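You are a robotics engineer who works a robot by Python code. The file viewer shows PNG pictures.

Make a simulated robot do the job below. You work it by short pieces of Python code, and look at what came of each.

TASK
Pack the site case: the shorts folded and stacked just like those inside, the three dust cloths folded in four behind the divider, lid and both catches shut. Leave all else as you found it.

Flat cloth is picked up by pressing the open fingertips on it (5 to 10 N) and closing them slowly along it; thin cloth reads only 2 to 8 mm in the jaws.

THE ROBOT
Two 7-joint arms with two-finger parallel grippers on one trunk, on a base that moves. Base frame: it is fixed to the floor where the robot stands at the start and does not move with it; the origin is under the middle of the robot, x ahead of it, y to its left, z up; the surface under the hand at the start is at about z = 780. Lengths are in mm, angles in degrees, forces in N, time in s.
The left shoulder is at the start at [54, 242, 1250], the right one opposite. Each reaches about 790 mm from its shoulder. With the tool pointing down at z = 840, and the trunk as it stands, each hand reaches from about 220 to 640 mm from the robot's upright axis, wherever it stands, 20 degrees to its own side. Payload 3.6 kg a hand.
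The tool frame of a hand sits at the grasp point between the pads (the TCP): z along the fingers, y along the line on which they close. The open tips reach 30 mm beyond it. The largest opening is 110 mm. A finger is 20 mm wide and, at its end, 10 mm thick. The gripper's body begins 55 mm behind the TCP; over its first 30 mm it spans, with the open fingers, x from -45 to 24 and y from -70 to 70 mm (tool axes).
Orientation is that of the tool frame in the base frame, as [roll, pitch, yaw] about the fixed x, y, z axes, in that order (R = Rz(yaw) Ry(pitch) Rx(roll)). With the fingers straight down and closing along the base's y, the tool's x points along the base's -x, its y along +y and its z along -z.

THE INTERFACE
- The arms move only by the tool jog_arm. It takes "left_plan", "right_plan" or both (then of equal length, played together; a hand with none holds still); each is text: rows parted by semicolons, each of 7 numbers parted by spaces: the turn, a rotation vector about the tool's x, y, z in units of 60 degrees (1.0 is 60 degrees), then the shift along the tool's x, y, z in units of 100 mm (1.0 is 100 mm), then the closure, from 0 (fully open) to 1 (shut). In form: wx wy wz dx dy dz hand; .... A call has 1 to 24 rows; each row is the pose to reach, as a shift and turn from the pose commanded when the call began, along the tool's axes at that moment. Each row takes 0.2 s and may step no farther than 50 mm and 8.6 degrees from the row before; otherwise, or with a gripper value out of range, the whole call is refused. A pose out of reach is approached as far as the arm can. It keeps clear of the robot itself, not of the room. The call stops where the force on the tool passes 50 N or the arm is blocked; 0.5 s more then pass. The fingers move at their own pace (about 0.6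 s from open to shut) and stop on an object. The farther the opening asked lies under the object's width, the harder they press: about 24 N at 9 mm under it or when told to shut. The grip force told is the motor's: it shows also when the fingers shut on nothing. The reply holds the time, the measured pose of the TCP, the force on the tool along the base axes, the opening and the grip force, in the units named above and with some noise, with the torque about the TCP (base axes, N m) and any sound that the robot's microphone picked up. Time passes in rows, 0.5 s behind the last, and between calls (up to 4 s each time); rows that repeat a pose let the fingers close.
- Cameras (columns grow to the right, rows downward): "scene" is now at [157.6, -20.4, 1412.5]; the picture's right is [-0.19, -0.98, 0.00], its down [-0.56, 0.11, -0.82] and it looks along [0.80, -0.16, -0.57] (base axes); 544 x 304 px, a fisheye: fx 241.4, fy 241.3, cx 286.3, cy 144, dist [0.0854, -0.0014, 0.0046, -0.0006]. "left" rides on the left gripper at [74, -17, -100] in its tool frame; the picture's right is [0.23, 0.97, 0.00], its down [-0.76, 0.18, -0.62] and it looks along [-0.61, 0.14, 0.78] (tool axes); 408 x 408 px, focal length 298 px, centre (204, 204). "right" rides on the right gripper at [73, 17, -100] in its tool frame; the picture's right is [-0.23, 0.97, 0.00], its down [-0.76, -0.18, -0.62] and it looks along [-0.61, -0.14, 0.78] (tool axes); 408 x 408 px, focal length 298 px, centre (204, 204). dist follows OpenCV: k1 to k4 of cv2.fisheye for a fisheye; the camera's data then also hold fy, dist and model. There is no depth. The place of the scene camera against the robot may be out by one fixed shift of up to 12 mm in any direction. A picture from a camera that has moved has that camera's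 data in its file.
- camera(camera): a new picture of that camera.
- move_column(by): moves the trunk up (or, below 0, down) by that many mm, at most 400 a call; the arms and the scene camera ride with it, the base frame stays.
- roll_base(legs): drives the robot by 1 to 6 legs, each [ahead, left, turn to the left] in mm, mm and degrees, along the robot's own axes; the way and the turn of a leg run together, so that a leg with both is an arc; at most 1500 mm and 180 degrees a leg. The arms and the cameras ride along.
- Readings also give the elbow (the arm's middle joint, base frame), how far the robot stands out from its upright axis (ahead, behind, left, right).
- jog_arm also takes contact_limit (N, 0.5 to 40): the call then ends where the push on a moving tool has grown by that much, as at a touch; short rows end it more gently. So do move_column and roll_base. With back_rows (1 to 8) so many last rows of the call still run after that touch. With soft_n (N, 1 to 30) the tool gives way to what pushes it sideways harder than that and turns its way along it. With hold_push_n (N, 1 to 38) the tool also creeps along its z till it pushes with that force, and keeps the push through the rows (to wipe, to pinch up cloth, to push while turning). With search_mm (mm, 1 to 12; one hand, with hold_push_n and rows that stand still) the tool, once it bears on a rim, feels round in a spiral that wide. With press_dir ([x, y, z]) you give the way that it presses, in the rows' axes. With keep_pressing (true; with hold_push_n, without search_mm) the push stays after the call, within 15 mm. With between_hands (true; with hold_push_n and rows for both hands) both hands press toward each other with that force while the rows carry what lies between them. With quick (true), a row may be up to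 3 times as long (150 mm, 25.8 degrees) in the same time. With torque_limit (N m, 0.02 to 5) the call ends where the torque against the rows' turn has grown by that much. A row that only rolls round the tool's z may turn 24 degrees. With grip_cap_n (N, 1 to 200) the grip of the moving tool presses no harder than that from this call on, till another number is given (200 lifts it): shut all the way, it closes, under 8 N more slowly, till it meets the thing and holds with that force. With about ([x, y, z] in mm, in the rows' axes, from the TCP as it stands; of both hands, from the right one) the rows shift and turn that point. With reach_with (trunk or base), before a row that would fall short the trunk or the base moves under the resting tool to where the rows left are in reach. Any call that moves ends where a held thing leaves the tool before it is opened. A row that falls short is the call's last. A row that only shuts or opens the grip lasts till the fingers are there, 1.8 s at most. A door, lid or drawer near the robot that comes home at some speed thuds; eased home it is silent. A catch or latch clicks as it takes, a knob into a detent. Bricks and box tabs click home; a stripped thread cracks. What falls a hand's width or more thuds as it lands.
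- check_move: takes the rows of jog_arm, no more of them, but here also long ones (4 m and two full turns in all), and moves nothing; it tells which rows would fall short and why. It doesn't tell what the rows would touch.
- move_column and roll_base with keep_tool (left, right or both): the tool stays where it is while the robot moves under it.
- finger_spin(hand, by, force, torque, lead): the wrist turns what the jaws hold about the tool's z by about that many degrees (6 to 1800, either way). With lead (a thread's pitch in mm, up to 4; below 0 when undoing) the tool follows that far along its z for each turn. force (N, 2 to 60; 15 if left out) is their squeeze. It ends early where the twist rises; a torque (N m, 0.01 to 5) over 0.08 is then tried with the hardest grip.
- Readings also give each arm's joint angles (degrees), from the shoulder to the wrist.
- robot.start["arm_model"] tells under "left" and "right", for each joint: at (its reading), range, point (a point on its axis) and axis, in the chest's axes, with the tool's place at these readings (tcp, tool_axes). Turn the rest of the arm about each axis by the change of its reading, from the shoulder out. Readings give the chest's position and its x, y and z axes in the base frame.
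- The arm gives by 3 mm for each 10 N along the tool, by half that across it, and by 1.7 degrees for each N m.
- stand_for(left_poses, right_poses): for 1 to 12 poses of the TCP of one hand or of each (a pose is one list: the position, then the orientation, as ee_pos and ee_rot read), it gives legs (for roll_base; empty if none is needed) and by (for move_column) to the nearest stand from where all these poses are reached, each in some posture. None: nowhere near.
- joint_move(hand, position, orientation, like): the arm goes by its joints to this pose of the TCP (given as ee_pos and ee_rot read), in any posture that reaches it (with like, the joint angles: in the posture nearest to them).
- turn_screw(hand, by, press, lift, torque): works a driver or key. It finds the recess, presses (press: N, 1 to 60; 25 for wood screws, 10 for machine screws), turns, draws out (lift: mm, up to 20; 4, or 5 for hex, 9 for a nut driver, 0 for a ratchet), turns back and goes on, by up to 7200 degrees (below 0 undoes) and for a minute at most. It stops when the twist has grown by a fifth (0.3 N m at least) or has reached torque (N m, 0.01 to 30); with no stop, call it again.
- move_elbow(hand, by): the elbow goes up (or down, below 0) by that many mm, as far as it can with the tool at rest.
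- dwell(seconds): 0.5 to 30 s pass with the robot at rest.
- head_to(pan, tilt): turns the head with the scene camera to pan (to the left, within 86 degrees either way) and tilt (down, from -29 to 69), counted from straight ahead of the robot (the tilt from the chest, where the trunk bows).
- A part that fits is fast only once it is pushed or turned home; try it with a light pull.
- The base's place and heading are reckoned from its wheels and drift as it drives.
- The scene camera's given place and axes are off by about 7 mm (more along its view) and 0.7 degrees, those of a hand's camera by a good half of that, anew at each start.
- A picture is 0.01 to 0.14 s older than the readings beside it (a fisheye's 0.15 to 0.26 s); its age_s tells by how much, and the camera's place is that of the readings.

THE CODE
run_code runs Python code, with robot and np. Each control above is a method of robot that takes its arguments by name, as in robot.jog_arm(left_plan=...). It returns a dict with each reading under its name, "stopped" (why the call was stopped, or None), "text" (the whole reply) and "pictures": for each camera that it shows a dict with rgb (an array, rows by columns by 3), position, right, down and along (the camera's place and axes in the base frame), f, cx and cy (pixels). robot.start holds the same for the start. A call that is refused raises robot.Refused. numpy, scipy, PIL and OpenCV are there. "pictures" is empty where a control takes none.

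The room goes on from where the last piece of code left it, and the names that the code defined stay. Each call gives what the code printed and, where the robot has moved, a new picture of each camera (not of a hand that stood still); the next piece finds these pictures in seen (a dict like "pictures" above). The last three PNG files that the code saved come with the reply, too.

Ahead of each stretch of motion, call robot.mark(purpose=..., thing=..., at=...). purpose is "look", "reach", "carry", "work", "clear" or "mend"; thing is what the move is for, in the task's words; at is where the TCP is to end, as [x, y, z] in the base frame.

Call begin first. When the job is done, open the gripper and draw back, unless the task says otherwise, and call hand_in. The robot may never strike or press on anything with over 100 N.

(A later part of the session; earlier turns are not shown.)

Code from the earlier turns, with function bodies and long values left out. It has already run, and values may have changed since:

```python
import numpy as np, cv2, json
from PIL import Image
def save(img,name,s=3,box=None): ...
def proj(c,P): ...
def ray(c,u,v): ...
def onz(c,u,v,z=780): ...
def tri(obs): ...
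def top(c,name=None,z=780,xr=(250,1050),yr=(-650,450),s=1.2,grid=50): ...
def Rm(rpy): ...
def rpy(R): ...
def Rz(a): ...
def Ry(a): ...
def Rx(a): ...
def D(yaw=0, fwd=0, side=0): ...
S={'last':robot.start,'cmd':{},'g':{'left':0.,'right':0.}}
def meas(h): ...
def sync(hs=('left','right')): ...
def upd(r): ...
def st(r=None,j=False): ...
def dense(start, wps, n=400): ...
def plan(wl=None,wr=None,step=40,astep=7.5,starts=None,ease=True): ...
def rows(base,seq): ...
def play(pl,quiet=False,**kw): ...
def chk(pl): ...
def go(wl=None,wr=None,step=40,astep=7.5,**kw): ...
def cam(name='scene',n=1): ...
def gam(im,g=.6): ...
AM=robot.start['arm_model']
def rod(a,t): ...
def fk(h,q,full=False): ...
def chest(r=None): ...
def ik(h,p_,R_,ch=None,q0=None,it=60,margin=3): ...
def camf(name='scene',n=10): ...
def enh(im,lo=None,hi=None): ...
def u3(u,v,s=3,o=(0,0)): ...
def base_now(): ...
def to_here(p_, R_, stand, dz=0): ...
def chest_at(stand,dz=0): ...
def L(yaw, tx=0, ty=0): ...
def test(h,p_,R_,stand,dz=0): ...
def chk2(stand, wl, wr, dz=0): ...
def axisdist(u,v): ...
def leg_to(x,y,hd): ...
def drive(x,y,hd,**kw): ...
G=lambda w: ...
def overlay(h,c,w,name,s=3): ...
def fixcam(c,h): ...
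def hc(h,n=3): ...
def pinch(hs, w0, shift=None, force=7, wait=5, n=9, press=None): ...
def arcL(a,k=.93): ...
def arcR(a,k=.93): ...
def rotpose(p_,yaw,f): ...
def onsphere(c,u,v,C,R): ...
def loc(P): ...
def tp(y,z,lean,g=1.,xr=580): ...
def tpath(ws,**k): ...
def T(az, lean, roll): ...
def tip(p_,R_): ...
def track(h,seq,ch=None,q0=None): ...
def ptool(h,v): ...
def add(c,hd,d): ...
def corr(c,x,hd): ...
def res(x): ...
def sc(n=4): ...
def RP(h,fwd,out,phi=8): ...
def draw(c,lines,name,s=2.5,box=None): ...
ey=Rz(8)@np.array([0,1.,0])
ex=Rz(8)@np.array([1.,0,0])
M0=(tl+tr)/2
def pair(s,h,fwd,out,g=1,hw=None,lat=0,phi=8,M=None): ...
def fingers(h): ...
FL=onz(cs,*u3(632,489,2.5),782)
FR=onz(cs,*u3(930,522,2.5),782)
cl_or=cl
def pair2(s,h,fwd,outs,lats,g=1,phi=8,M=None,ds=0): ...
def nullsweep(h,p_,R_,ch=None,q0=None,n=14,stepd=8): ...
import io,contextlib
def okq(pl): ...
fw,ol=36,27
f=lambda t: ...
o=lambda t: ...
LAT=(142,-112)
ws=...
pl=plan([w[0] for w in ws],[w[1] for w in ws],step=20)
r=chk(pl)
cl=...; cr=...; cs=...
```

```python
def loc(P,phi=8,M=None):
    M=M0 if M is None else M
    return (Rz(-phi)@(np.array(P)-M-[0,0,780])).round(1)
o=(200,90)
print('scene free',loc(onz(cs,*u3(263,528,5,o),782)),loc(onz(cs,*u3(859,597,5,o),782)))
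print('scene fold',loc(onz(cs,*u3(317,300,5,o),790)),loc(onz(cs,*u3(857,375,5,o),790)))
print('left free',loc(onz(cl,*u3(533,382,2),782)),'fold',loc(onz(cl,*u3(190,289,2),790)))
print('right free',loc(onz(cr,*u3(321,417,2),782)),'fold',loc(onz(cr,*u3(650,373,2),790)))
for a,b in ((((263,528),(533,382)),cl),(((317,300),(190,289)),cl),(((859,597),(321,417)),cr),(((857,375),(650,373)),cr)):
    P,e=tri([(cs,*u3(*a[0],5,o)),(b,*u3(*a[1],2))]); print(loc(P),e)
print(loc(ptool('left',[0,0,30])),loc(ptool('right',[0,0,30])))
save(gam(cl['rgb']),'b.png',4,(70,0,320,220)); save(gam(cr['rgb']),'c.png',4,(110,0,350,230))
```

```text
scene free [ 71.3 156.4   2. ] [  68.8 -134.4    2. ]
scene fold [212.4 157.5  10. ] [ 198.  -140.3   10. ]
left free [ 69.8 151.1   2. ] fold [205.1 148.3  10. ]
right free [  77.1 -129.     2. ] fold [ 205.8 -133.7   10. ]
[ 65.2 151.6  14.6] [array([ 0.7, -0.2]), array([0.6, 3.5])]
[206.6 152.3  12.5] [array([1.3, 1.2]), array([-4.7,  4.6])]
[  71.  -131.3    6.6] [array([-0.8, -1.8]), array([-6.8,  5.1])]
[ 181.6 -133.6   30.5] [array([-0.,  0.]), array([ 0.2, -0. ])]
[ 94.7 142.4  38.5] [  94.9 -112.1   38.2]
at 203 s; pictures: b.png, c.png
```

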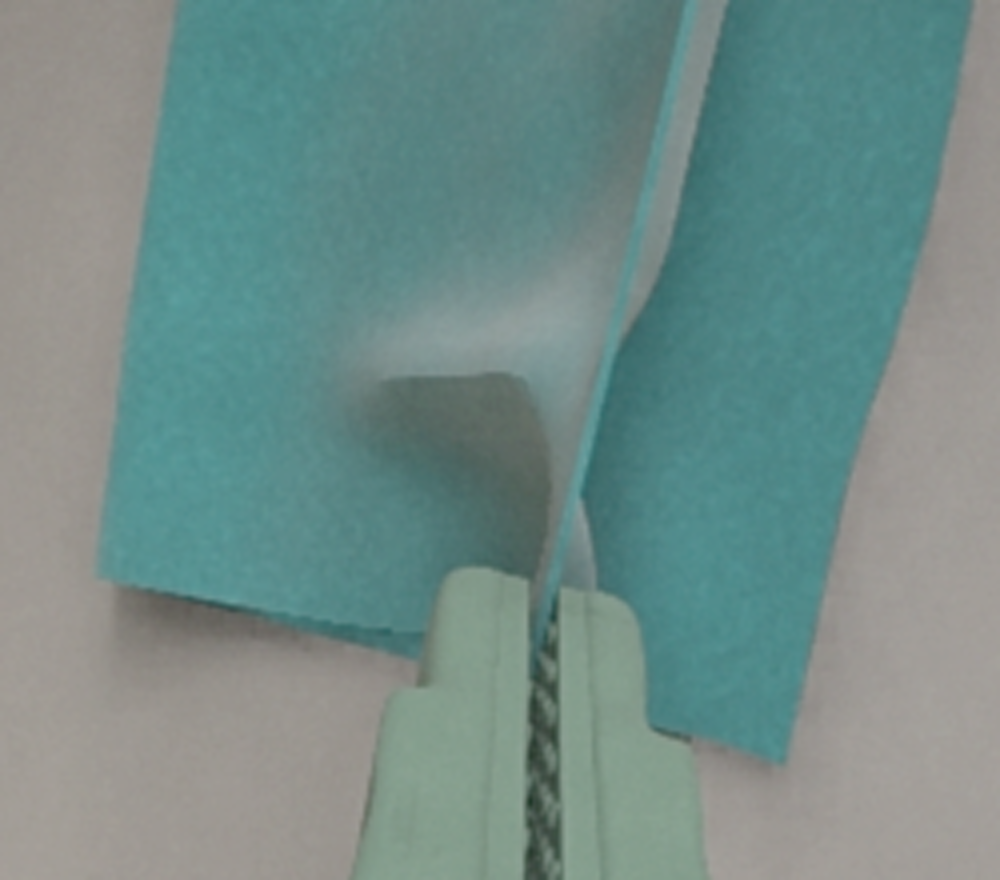

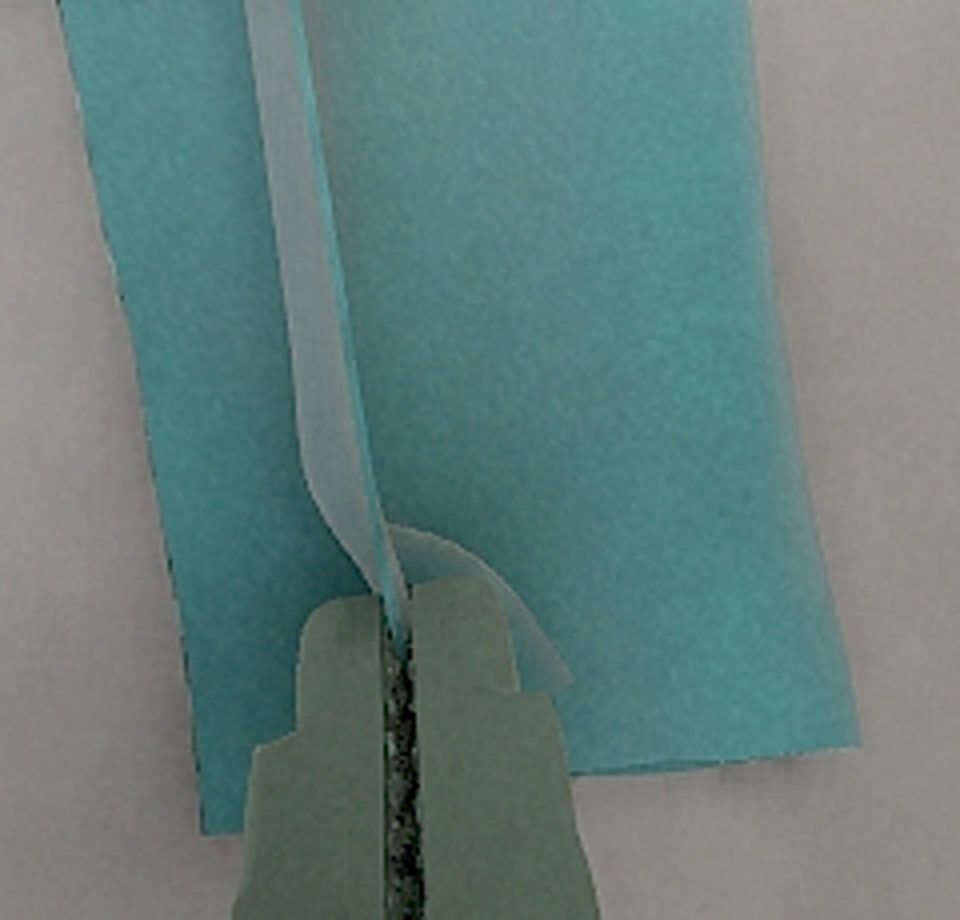

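```python
st()
LAT=(140.5,-110.5)
ws=[pair2(125,80,34,(27,37),LAT),pair2(180,118,29,(26,34),LAT),pair2(228,112,26,(26,32),LAT),pair2(200,100,28,(26,33),LAT),pair2(160,84,31,(26,35),LAT),pair2(125,54,34,(27,37),LAT),pair2(102,30,36,(27,38),LAT)]
pl=plan([w[0] for w in ws],[w[1] for w in ws],step=20); r=chk(pl)
if 'short' not in r['text']:
    robot.mark(purpose='mend',thing='dust cloth (teal), first fold: move the fold to the middle',at=ws[-1][0][0].round().tolist())
    play(pl)
    cs=sc(4); cl=hc('left',2); cr=hc('right',2); save(cs['rgb'],'a.png',5,(200,90,440,260)); save(gam(cl['rgb']),'b.png',2); save(gam(cr['rgb']),'c.png',2)
```

```text
t 202.9 stopped: None
  left [671.0, 334.9, 840.1] [-140.7, -21.3, -98.9] F [1.8, -1.7, -1.4] w 1.9 gf 24.1 
  right [713.0, 51.3, 837.3] [137.3, -30.0, 122.9] F [-0.6, 1.4, 0.2] w 2.0 gf 24.2 
18 rows: every row is in reach
t 207.0 stopped: None
  left [678.1, 334.7, 832.2] [-140.9, -21.4, -98.6] F [1.9, -0.9, -1.1] w 1.9 gf 23.6 
  right [720.4, 53.4, 829.8] [137.2, -30.1, 122.9] F [0.0, 0.9, 0.1] w 2.0 gf 23.8
at 207 s; pictures: scene, right, left, a.png, b.png, c.png
```

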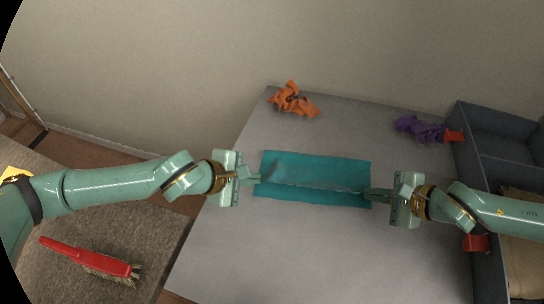

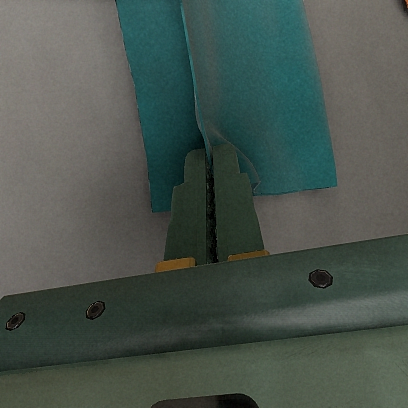

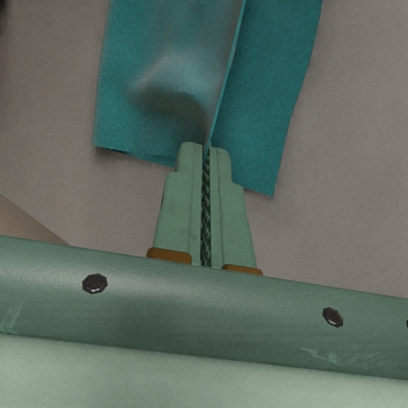

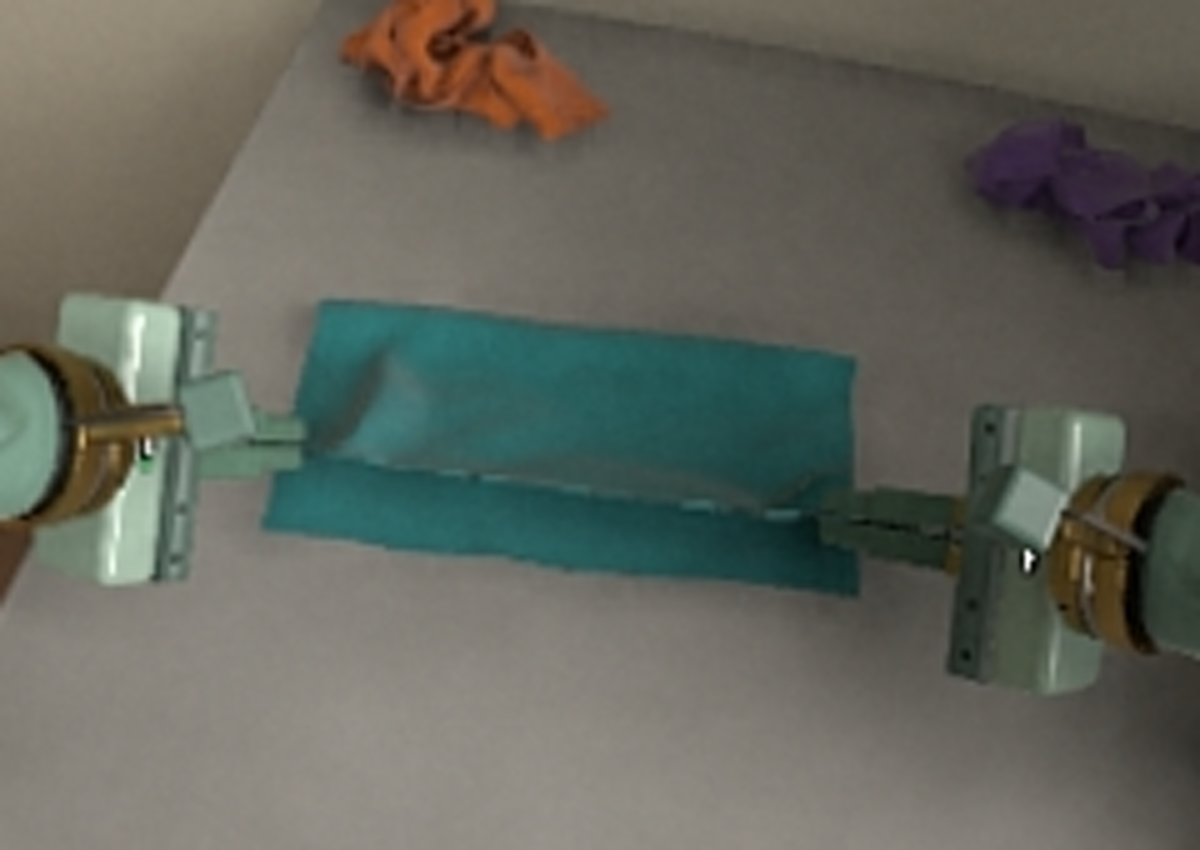

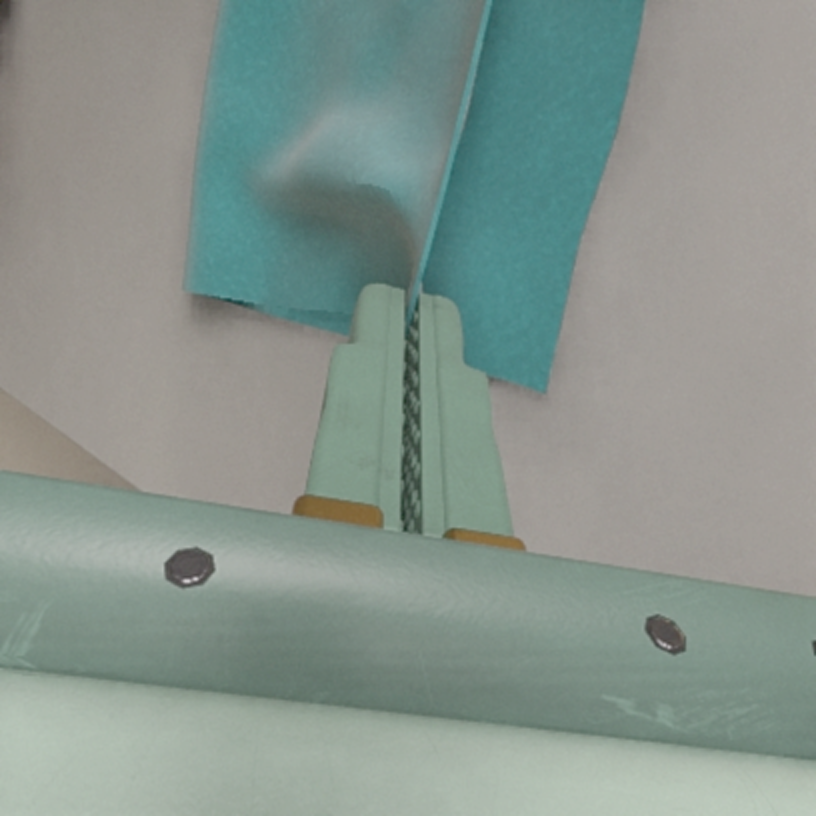

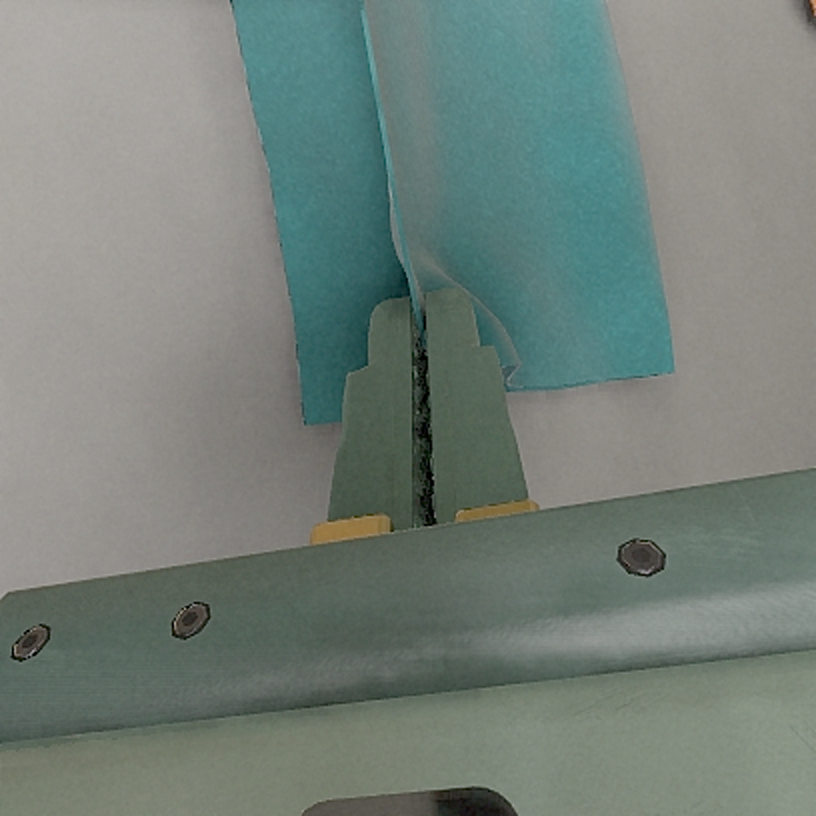

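```python
o=(200,90)
print('scene free',loc(onz(cs,*u3(263,528,5,o),782)),loc(onz(cs,*u3(859,597,5,o),782)))
print('scene fold',loc(onz(cs,*u3(319,300,5,o),790)),loc(onz(cs,*u3(855,357,5,o),790)))
print('left free',loc(onz(cl,*u3(547,393,2),782)),'fold',loc(onz(cl,*u3(186,291,2),790)))
print('right free',loc(onz(cr,*u3(302,424,2),782)),'fold',loc(onz(cr,*u3(675,372,2),790)))
save(gam(cr['rgb']),'c.png',6,(150,90,310,230))
```

```text
scene free [ 71.5 156.7   2. ] [  69.  -134.8    2. ]
scene fold [213.1 156.6  10. ] [ 210.9 -140.6   10. ]
left free [ 69.8 151.    2. ] fold [204.4 147.6  10. ]
right free [  76.5 -128.9    2. ] fold [ 218.  -133.6   10. ]
at 207 s; pictures: c.png
```

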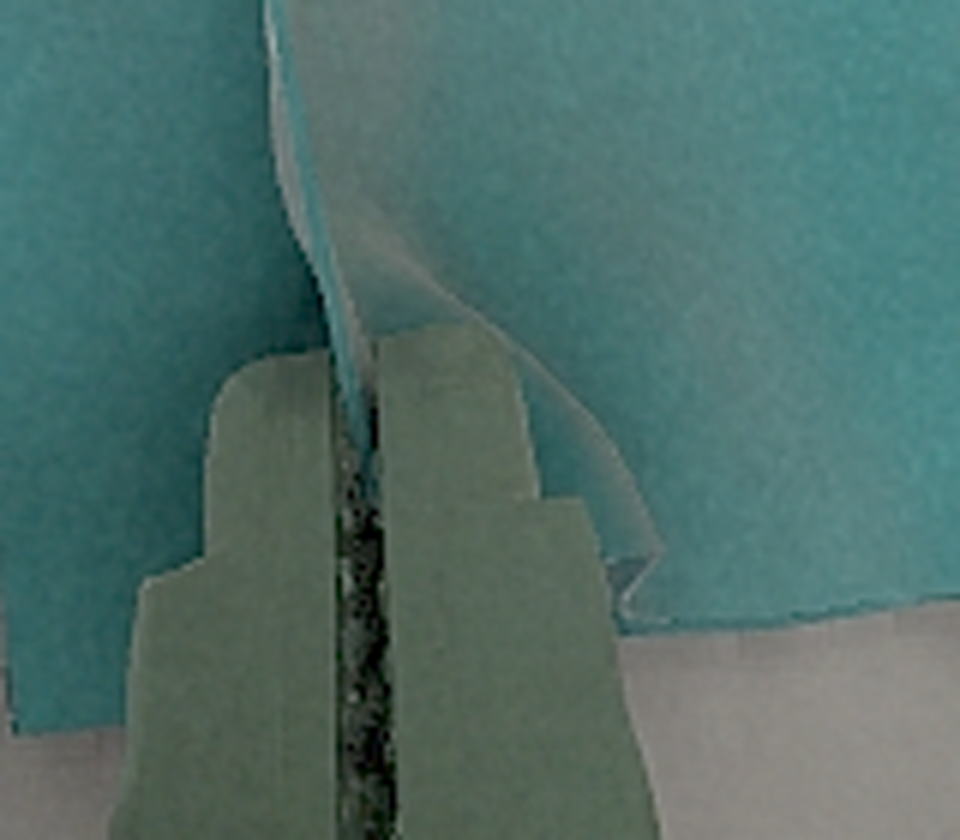

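```python
def one(h,s,hh,fwd,out,lat,g=1,phi=8,M=None):
    M=M0 if M is None else M
    R_=RP(h,fwd,out,phi); return (tip(M+Rz(phi)@np.array([s,lat,780+hh+(1.5 if h=='right' else 0)]),R_),R_,g)
wl=[one('left',92,21,36,27,140.5),one('left',84,16,36,27,140.5)]; wr=[one('right',93,21,36,34,-111),one('right',85,16,37,31,-111)]
pl=plan(wl,wr,step=9); r=chk(pl)
if 'short' not in r['text']:
    robot.mark(purpose='work',thing='dust cloth (teal), first fold',at=wl[-1][0].round().tolist())
    play(pl)
    cs=sc(4); cl=hc('left',2); cr=hc('right',2); save(cs['rgb'],'a.png',5,(200,90,440,260)); save(gam(cl['rgb']),'b.png',3.5,(70,20,330,250)); save(gam(cr['rgb']),'c.png',3.5,(110,20,370,250))
```

```text
4 rows: every row is in reach
t 208.3 stopped: None
  left [660.1, 334.1, 816.9] [-141.0, -21.5, -98.7] F [1.8, -0.8, -1.4] w 1.9 gf 24.4 
  right [701.7, 53.3, 817.5] [138.3, -24.2, 118.2] F [-0.2, 0.7, 0.8] w 2.0 gf 24.2
at 208 s; pictures: scene, right, left, a.png, b.png, c.png
```

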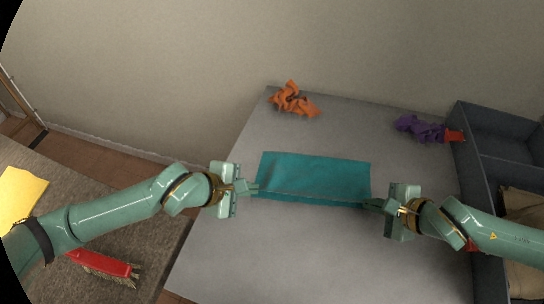

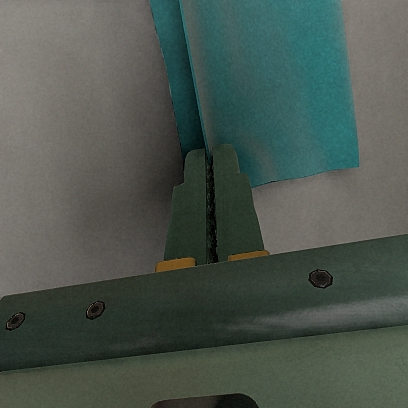

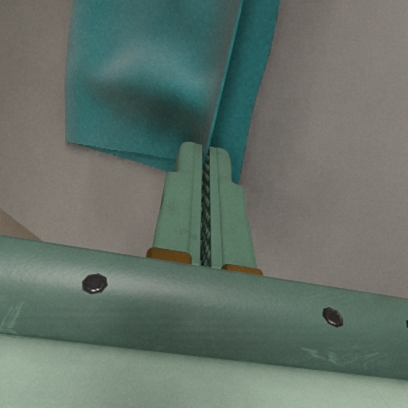

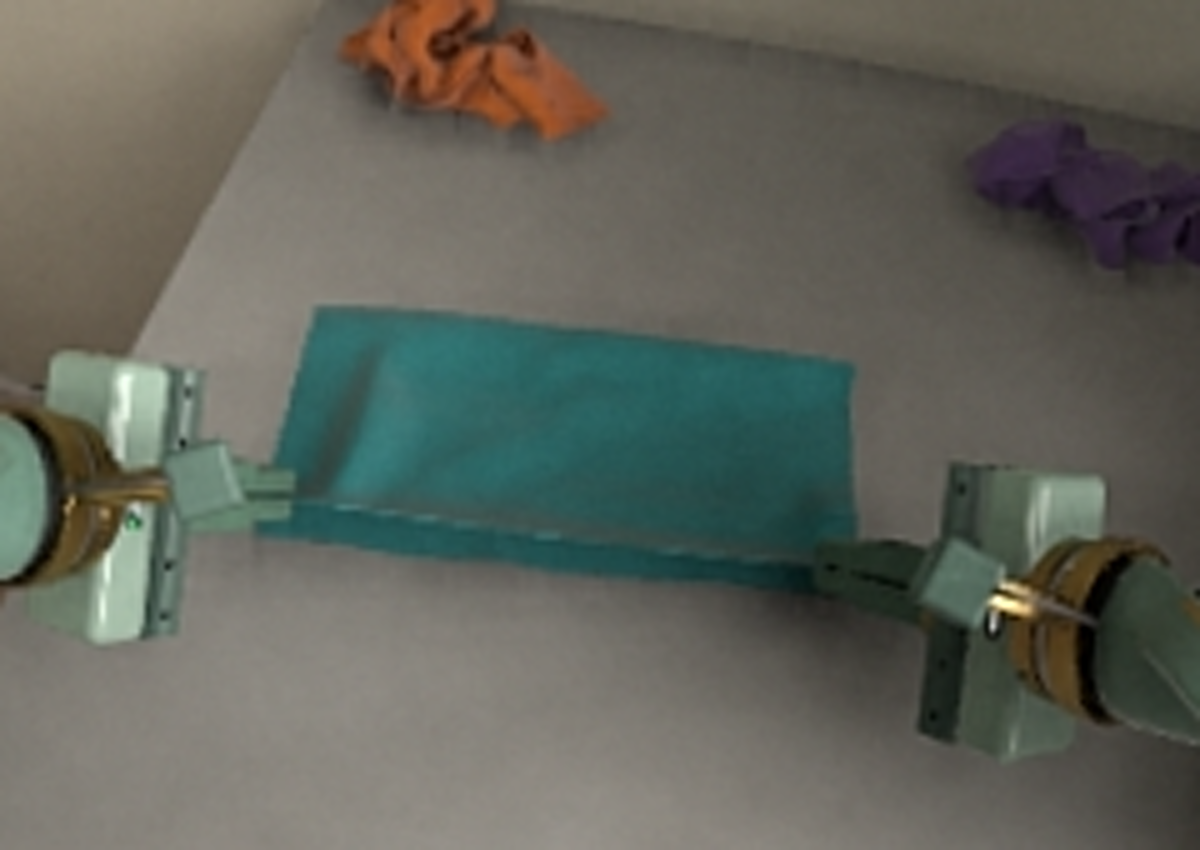

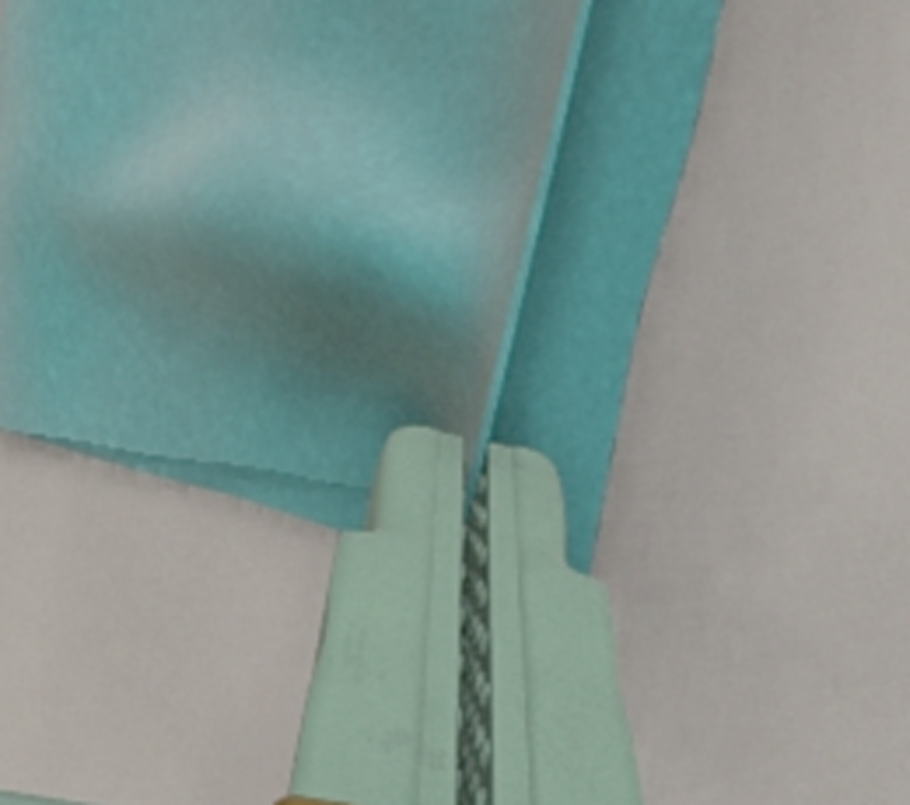

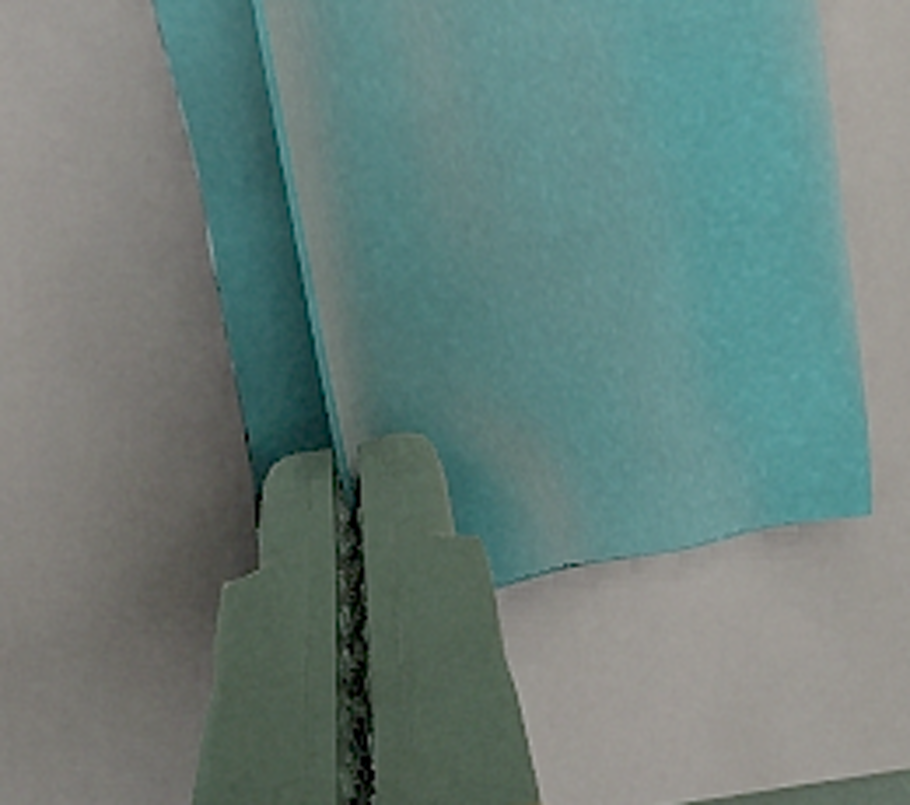

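```python
pL,RL=S['cmd']['left']; pR,RR=S['cmd']['right']; up=np.array([0,0,1.])
RRh=D(8)
cen=M0+Rz(8)@np.array([138,11,780.])
wl=[(pL+2*up,RL,G(14)),(pL+3*up-6*RL[:,2],RL,G(16)),(pL-34*RL[:,2]-6*ex,RL,G(18)),(np.array([625,385,905.]),RP('left',26,30),G(30)),(np.array([610,410,985.]),RP('left',15,32),G(40))]
wr=[(pR+2*up,RR,G(14)),(pR+3*up-6*RR[:,2],RR,G(16)),(pR-34*RR[:,2]-6*ex,RR,G(18)),(np.array([690,50,905.]),L(-50,-14,-16),G(45)),(cen+[-12,-25,150],L(-2,0,0),G(80))]
pl=plan(wl,wr,step=[2,4,14,30,36]); r=chk(pl)
if 'short' not in r['text']:
    robot.mark(purpose='clear',thing='dust cloth (teal), let go of the first fold',at=wr[-1][0].round().tolist())
    play(pl)
    cs=sc(4); cr=hc('right',2); save(cs['rgb'],'a.png',2.5); save(gam(cr['rgb']),'c.png',2)
```

```text
18 rows: left hand would fall short: row 5 (row 5: joint 5 at its end (1 is at the shoulder); short by 8.0 mm and 0.0 degrees; another posture of the arm reaches the last pose; with reach_with the robot looks for a place from which the rows are in reach)
at 208 s; pictures: scene
```

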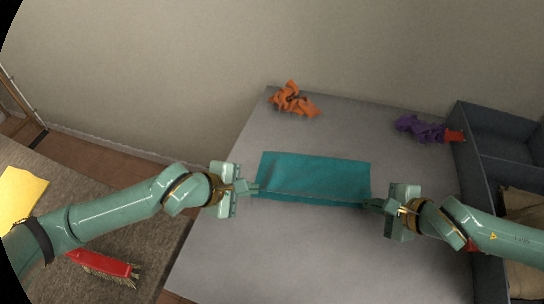

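```python
wl=[(pL+2*up,RL,G(14)),(pL+3*up-6*RL[:,2],RP('left',35.5,28),G(16)),(pL-34*RL[:,2]-3*ex+4*ey,RP('left',32,32),G(18)),(np.array([625,388,905.]),RP('left',23,33),G(30)),(np.array([610,410,985.]),RP('left',15,32),G(40))]
pl=plan(wl,wr,step=[2,4,14,30,36]); r=chk(pl)
if 'short' not in r['text']:
    robot.mark(purpose='clear',thing='dust cloth (teal), let go of the first fold',at=wr[-1][0].round().tolist())
    play(pl)
    cs=sc(4); cr=hc('right',2); save(cs['rgb'],'a.png',2.5); save(gam(cr['rgb']),'c.png',2)
```

```text
18 rows: every row is in reach
t 212.7 stopped: None
  left [610.2, 410.7, 985.6] [-162.5, -30.7, -91.4] F [1.1, -0.3, -0.9] w 41.0 gf 0.0 
  right [738.4, 174.3, 929.0] [179.9, 0.0, 178.1] F [0.0, 0.2, -0.3] w 80.9 gf 0.1
at 213 s; pictures: scene, right, left, a.png, c.png
```

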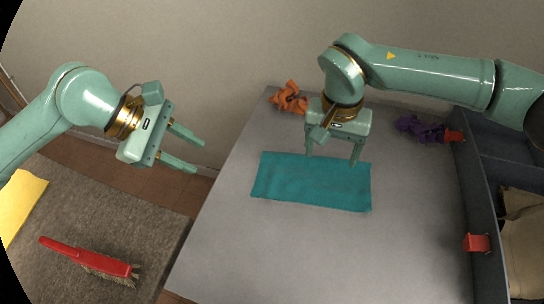

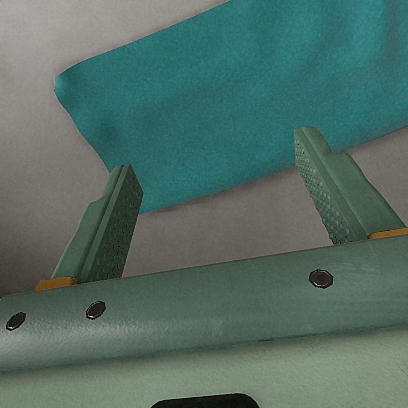

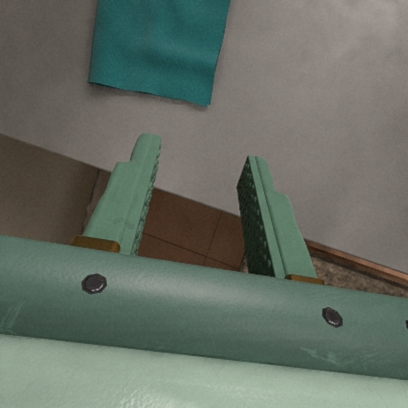

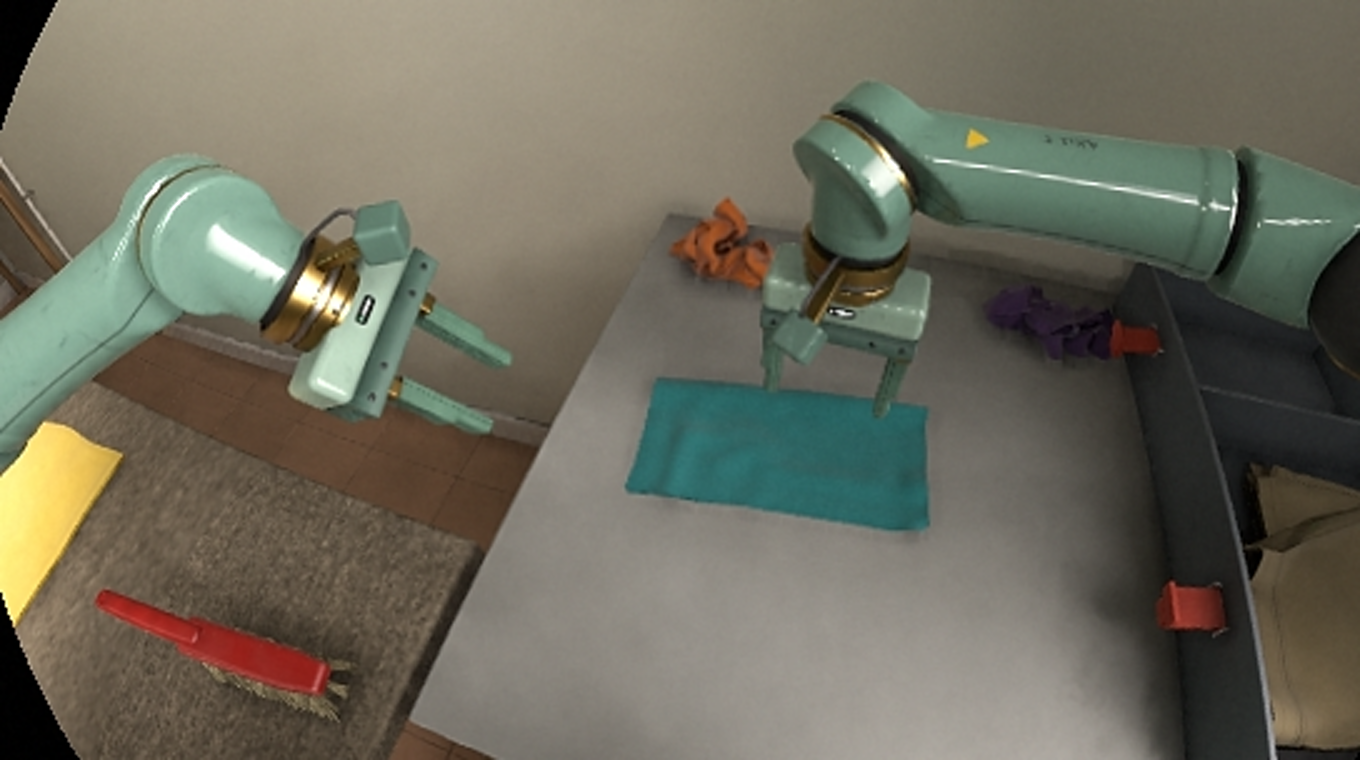

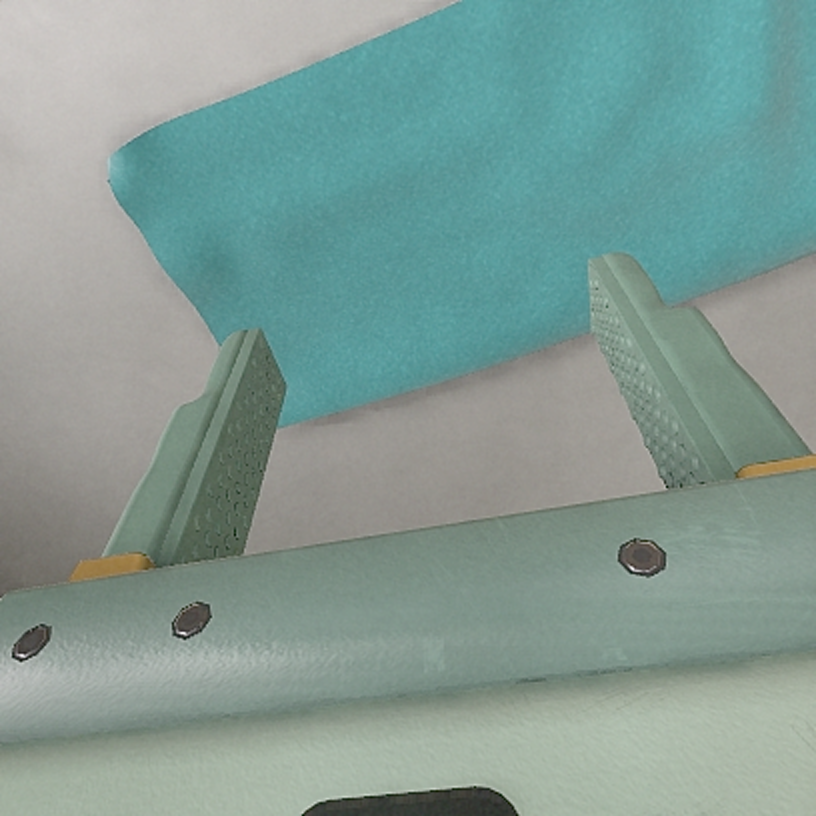

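```python
cs=sc(4); cr=hc('right',2); cl=hc('left',3)
ims=[top(c,None,785,(620,880),(0,390),1.6,25) for c in (cs,cr,cl)]
Image.fromarray(gam(np.vstack(ims))).save('a.png'); save(gam(cl['rgb']),'b.png',5,(70,0,250,130)); save(gam(cr['rgb']),'c.png',6,(30,50,170,200))
```

```text
at 213 s; pictures: a.png, b.png, c.png
```

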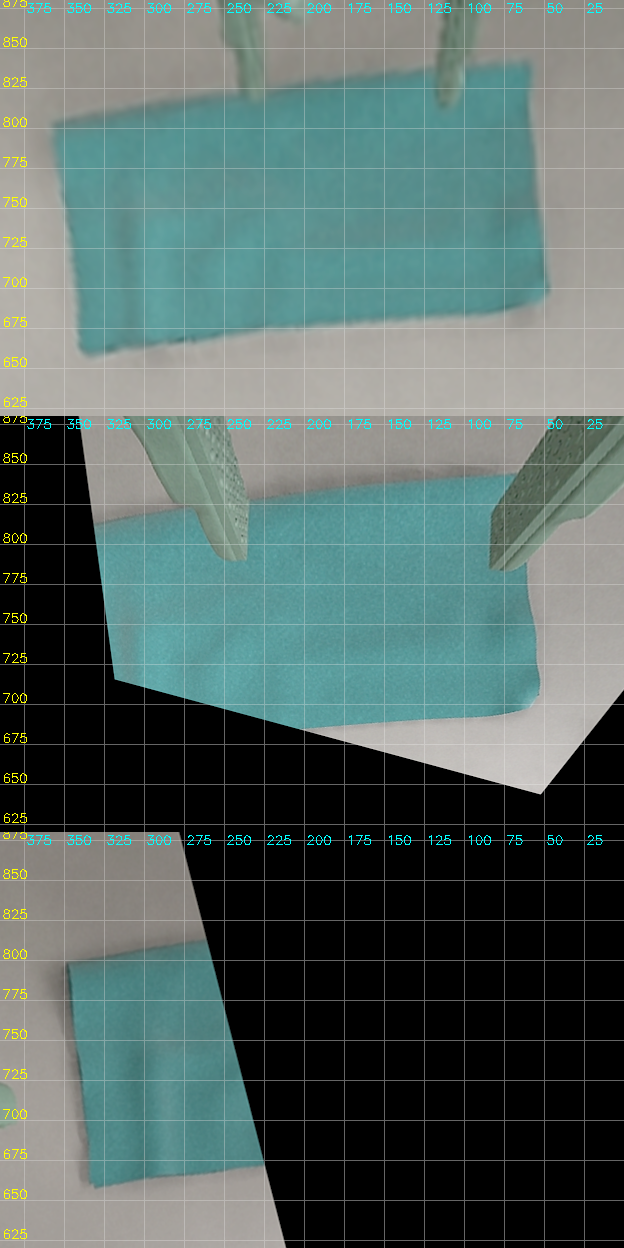

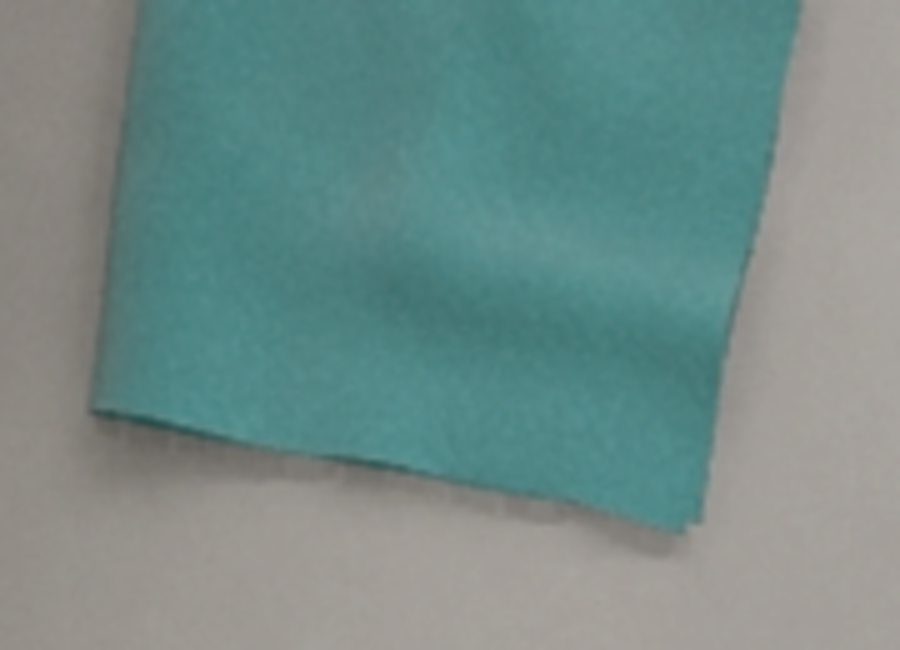

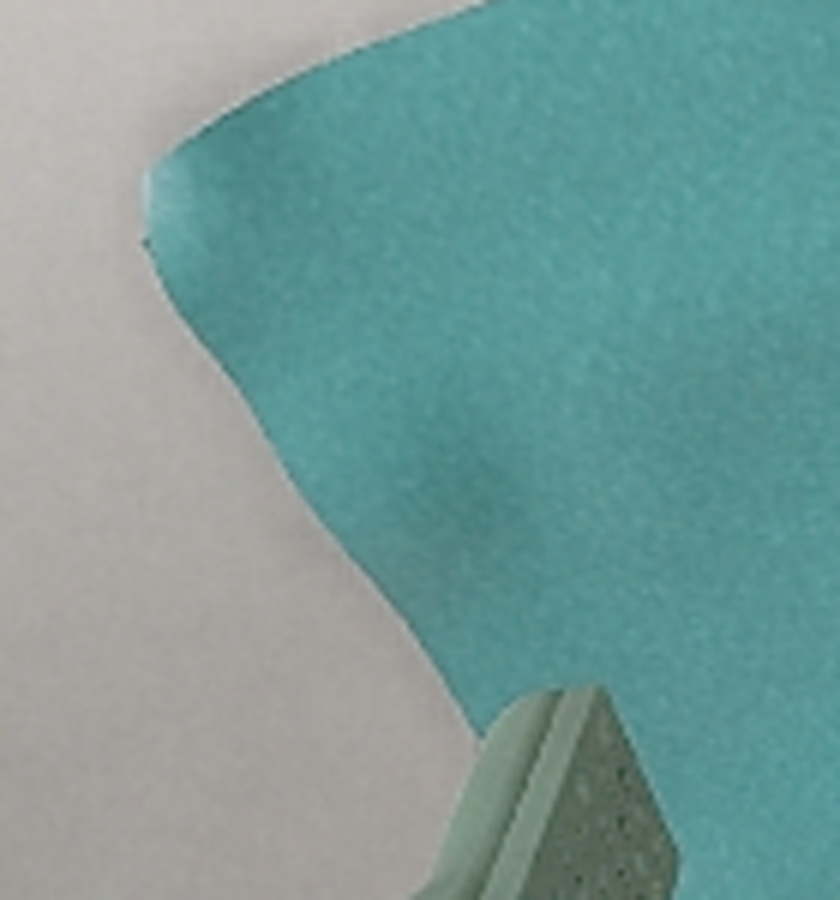

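```python
C=np.array([754,200,819.5]); R_=D(7)
pl=plan(None,[(C+[-2,-3,35],D(6),G(80)),(C,R_,G(80))],step=[35,16]); r=chk(pl)
if 'short' not in r['text']:
    robot.mark(purpose='reach',thing='dust cloth (teal), middle of the strip',at=C.round().tolist())
    play(pl)
    if not S['bad']:
        r=pinch(['right'],80,force=8,wait=4,n=10)
        cs=sc(3); cr=hc('right',2); cl=hc('left',2); save(cs['rgb'],'a.png',5,(220,110,420,250)); save(gam(cr['rgb']),'c.png',2)
```

```text
6 rows: every row is in reach
t 214.2 stopped: None
  left [610.1, 410.6, 985.7] [-162.4, -30.6, -91.4] F [1.3, -0.2, -0.9] w 41.0 gf 0.0 
  right [754.6, 199.3, 819.0] [-180.0, 0.0, -173.1] F [-0.2, 0.2, 0.5] w 80.9 gf 0.1 
t 219.2 stopped: None
  left [609.5, 410.7, 985.9] [-162.4, -30.7, -91.4] F [1.1, -0.2, -0.8] w 41.0 gf 0.0 
  right [754.9, 200.6, 813.3] [179.7, 0.3, -172.8] F [-0.5, 1.6, 7.0] w 8.6 gf 20.4
at 219 s; pictures: scene, right, a.png, c.png
```

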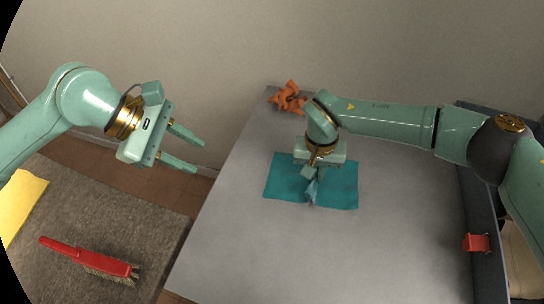

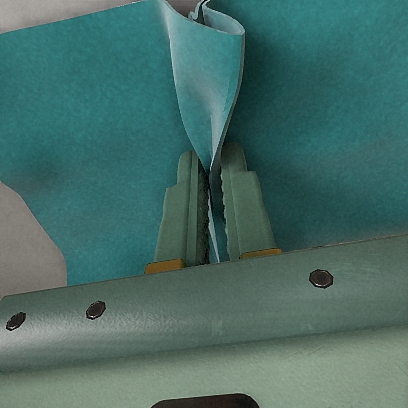

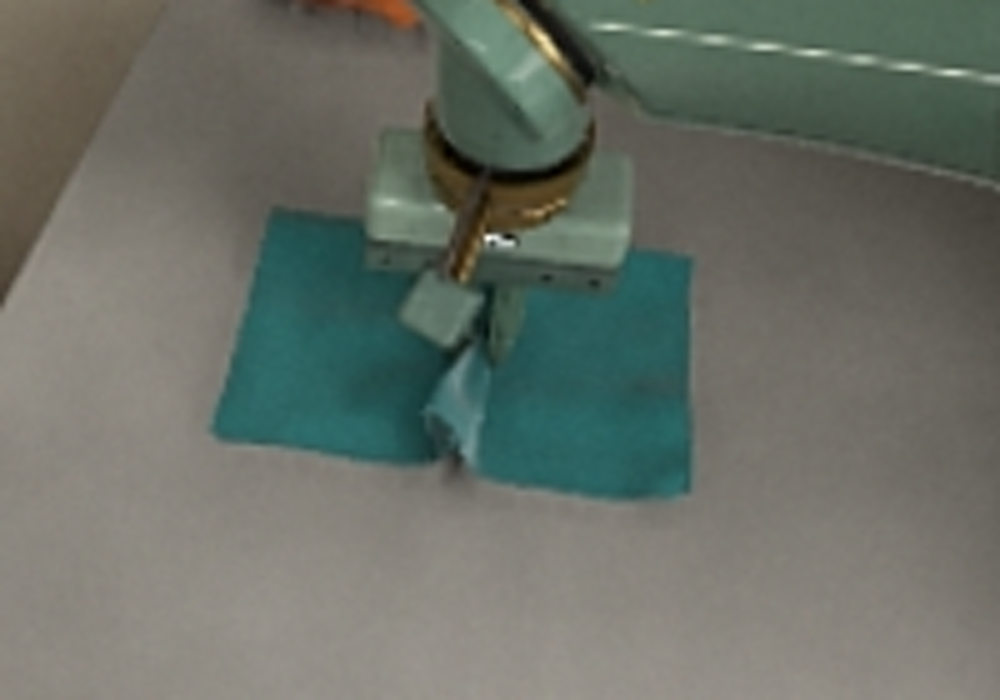

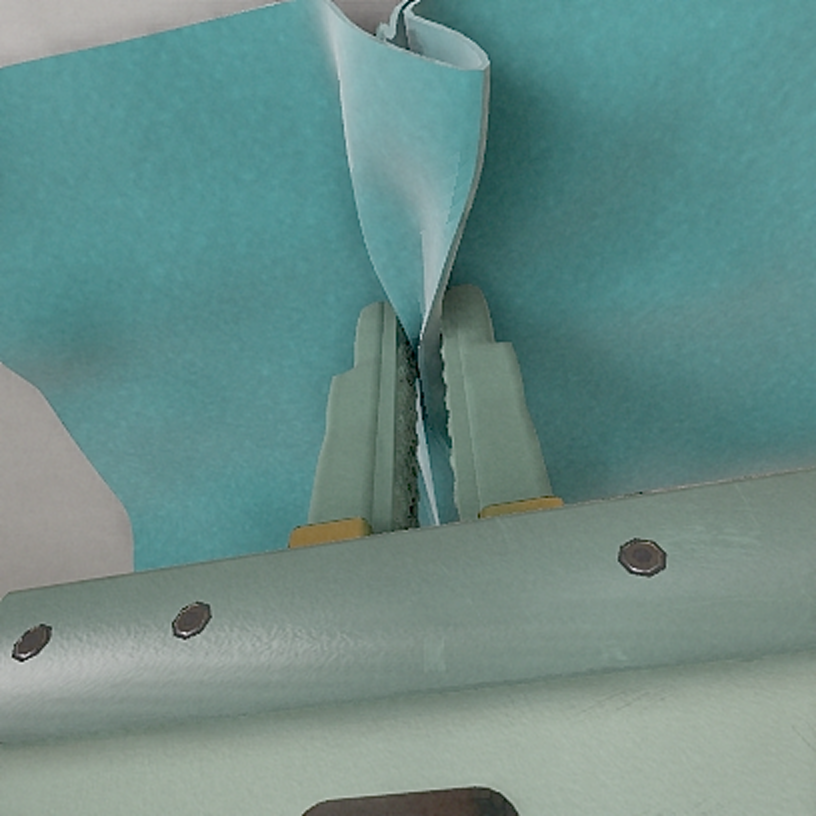

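```python
pR,RR=S['cmd']['right']; R_=D(7)
wr=[(pR+[0,0,40],R_,1),(pR+[0,-2,140],R_,1),(np.array([735,120,1060.]),D(2),1),(np.array([720,50,1085.]),D(-3),1)]
pl=plan(None,wr,step=[16,26,32,30]); r=chk(pl)
if 'short' not in r['text']:
    robot.mark(purpose='carry',thing='dust cloth (teal), lift by the cross fold',at=wr[-1][0].round().tolist())
    play(pl)
```

```text
15 rows: every row is in reach
t 222.6 stopped: None
  left [610.0, 410.5, 985.8] [-162.5, -30.7, -91.3] F [0.8, -0.3, -0.8] w 41.0 gf 0.0 
  right [719.4, 49.5, 1082.0] [-179.7, -0.3, 176.8] F [-0.2, 0.2, 0.0] w 4.6 gf 24.5
at 223 s; pictures: scene, right
```

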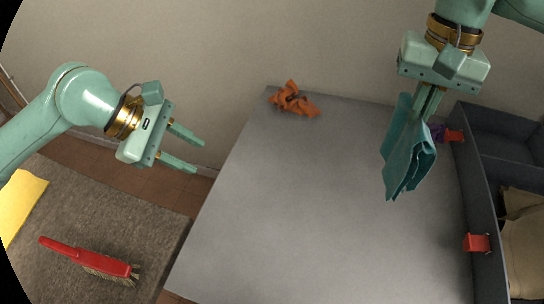

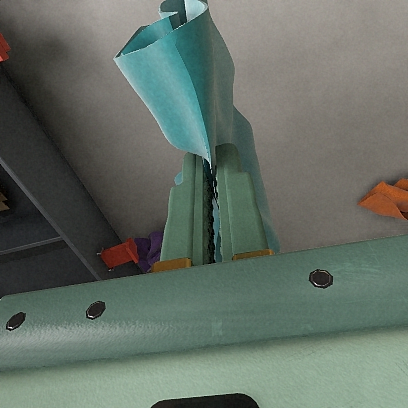

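```python
cs=sc(5); cr=hc('right',2); save(cs['rgb'],'a.png',2.5); save(gam(cr['rgb']),'c.png',2); save(gam(cl_or['rgb']),'b.png',5,(0,0,180,200))
```

```text
at 224 s; pictures: a.png, c.png, b.png
```

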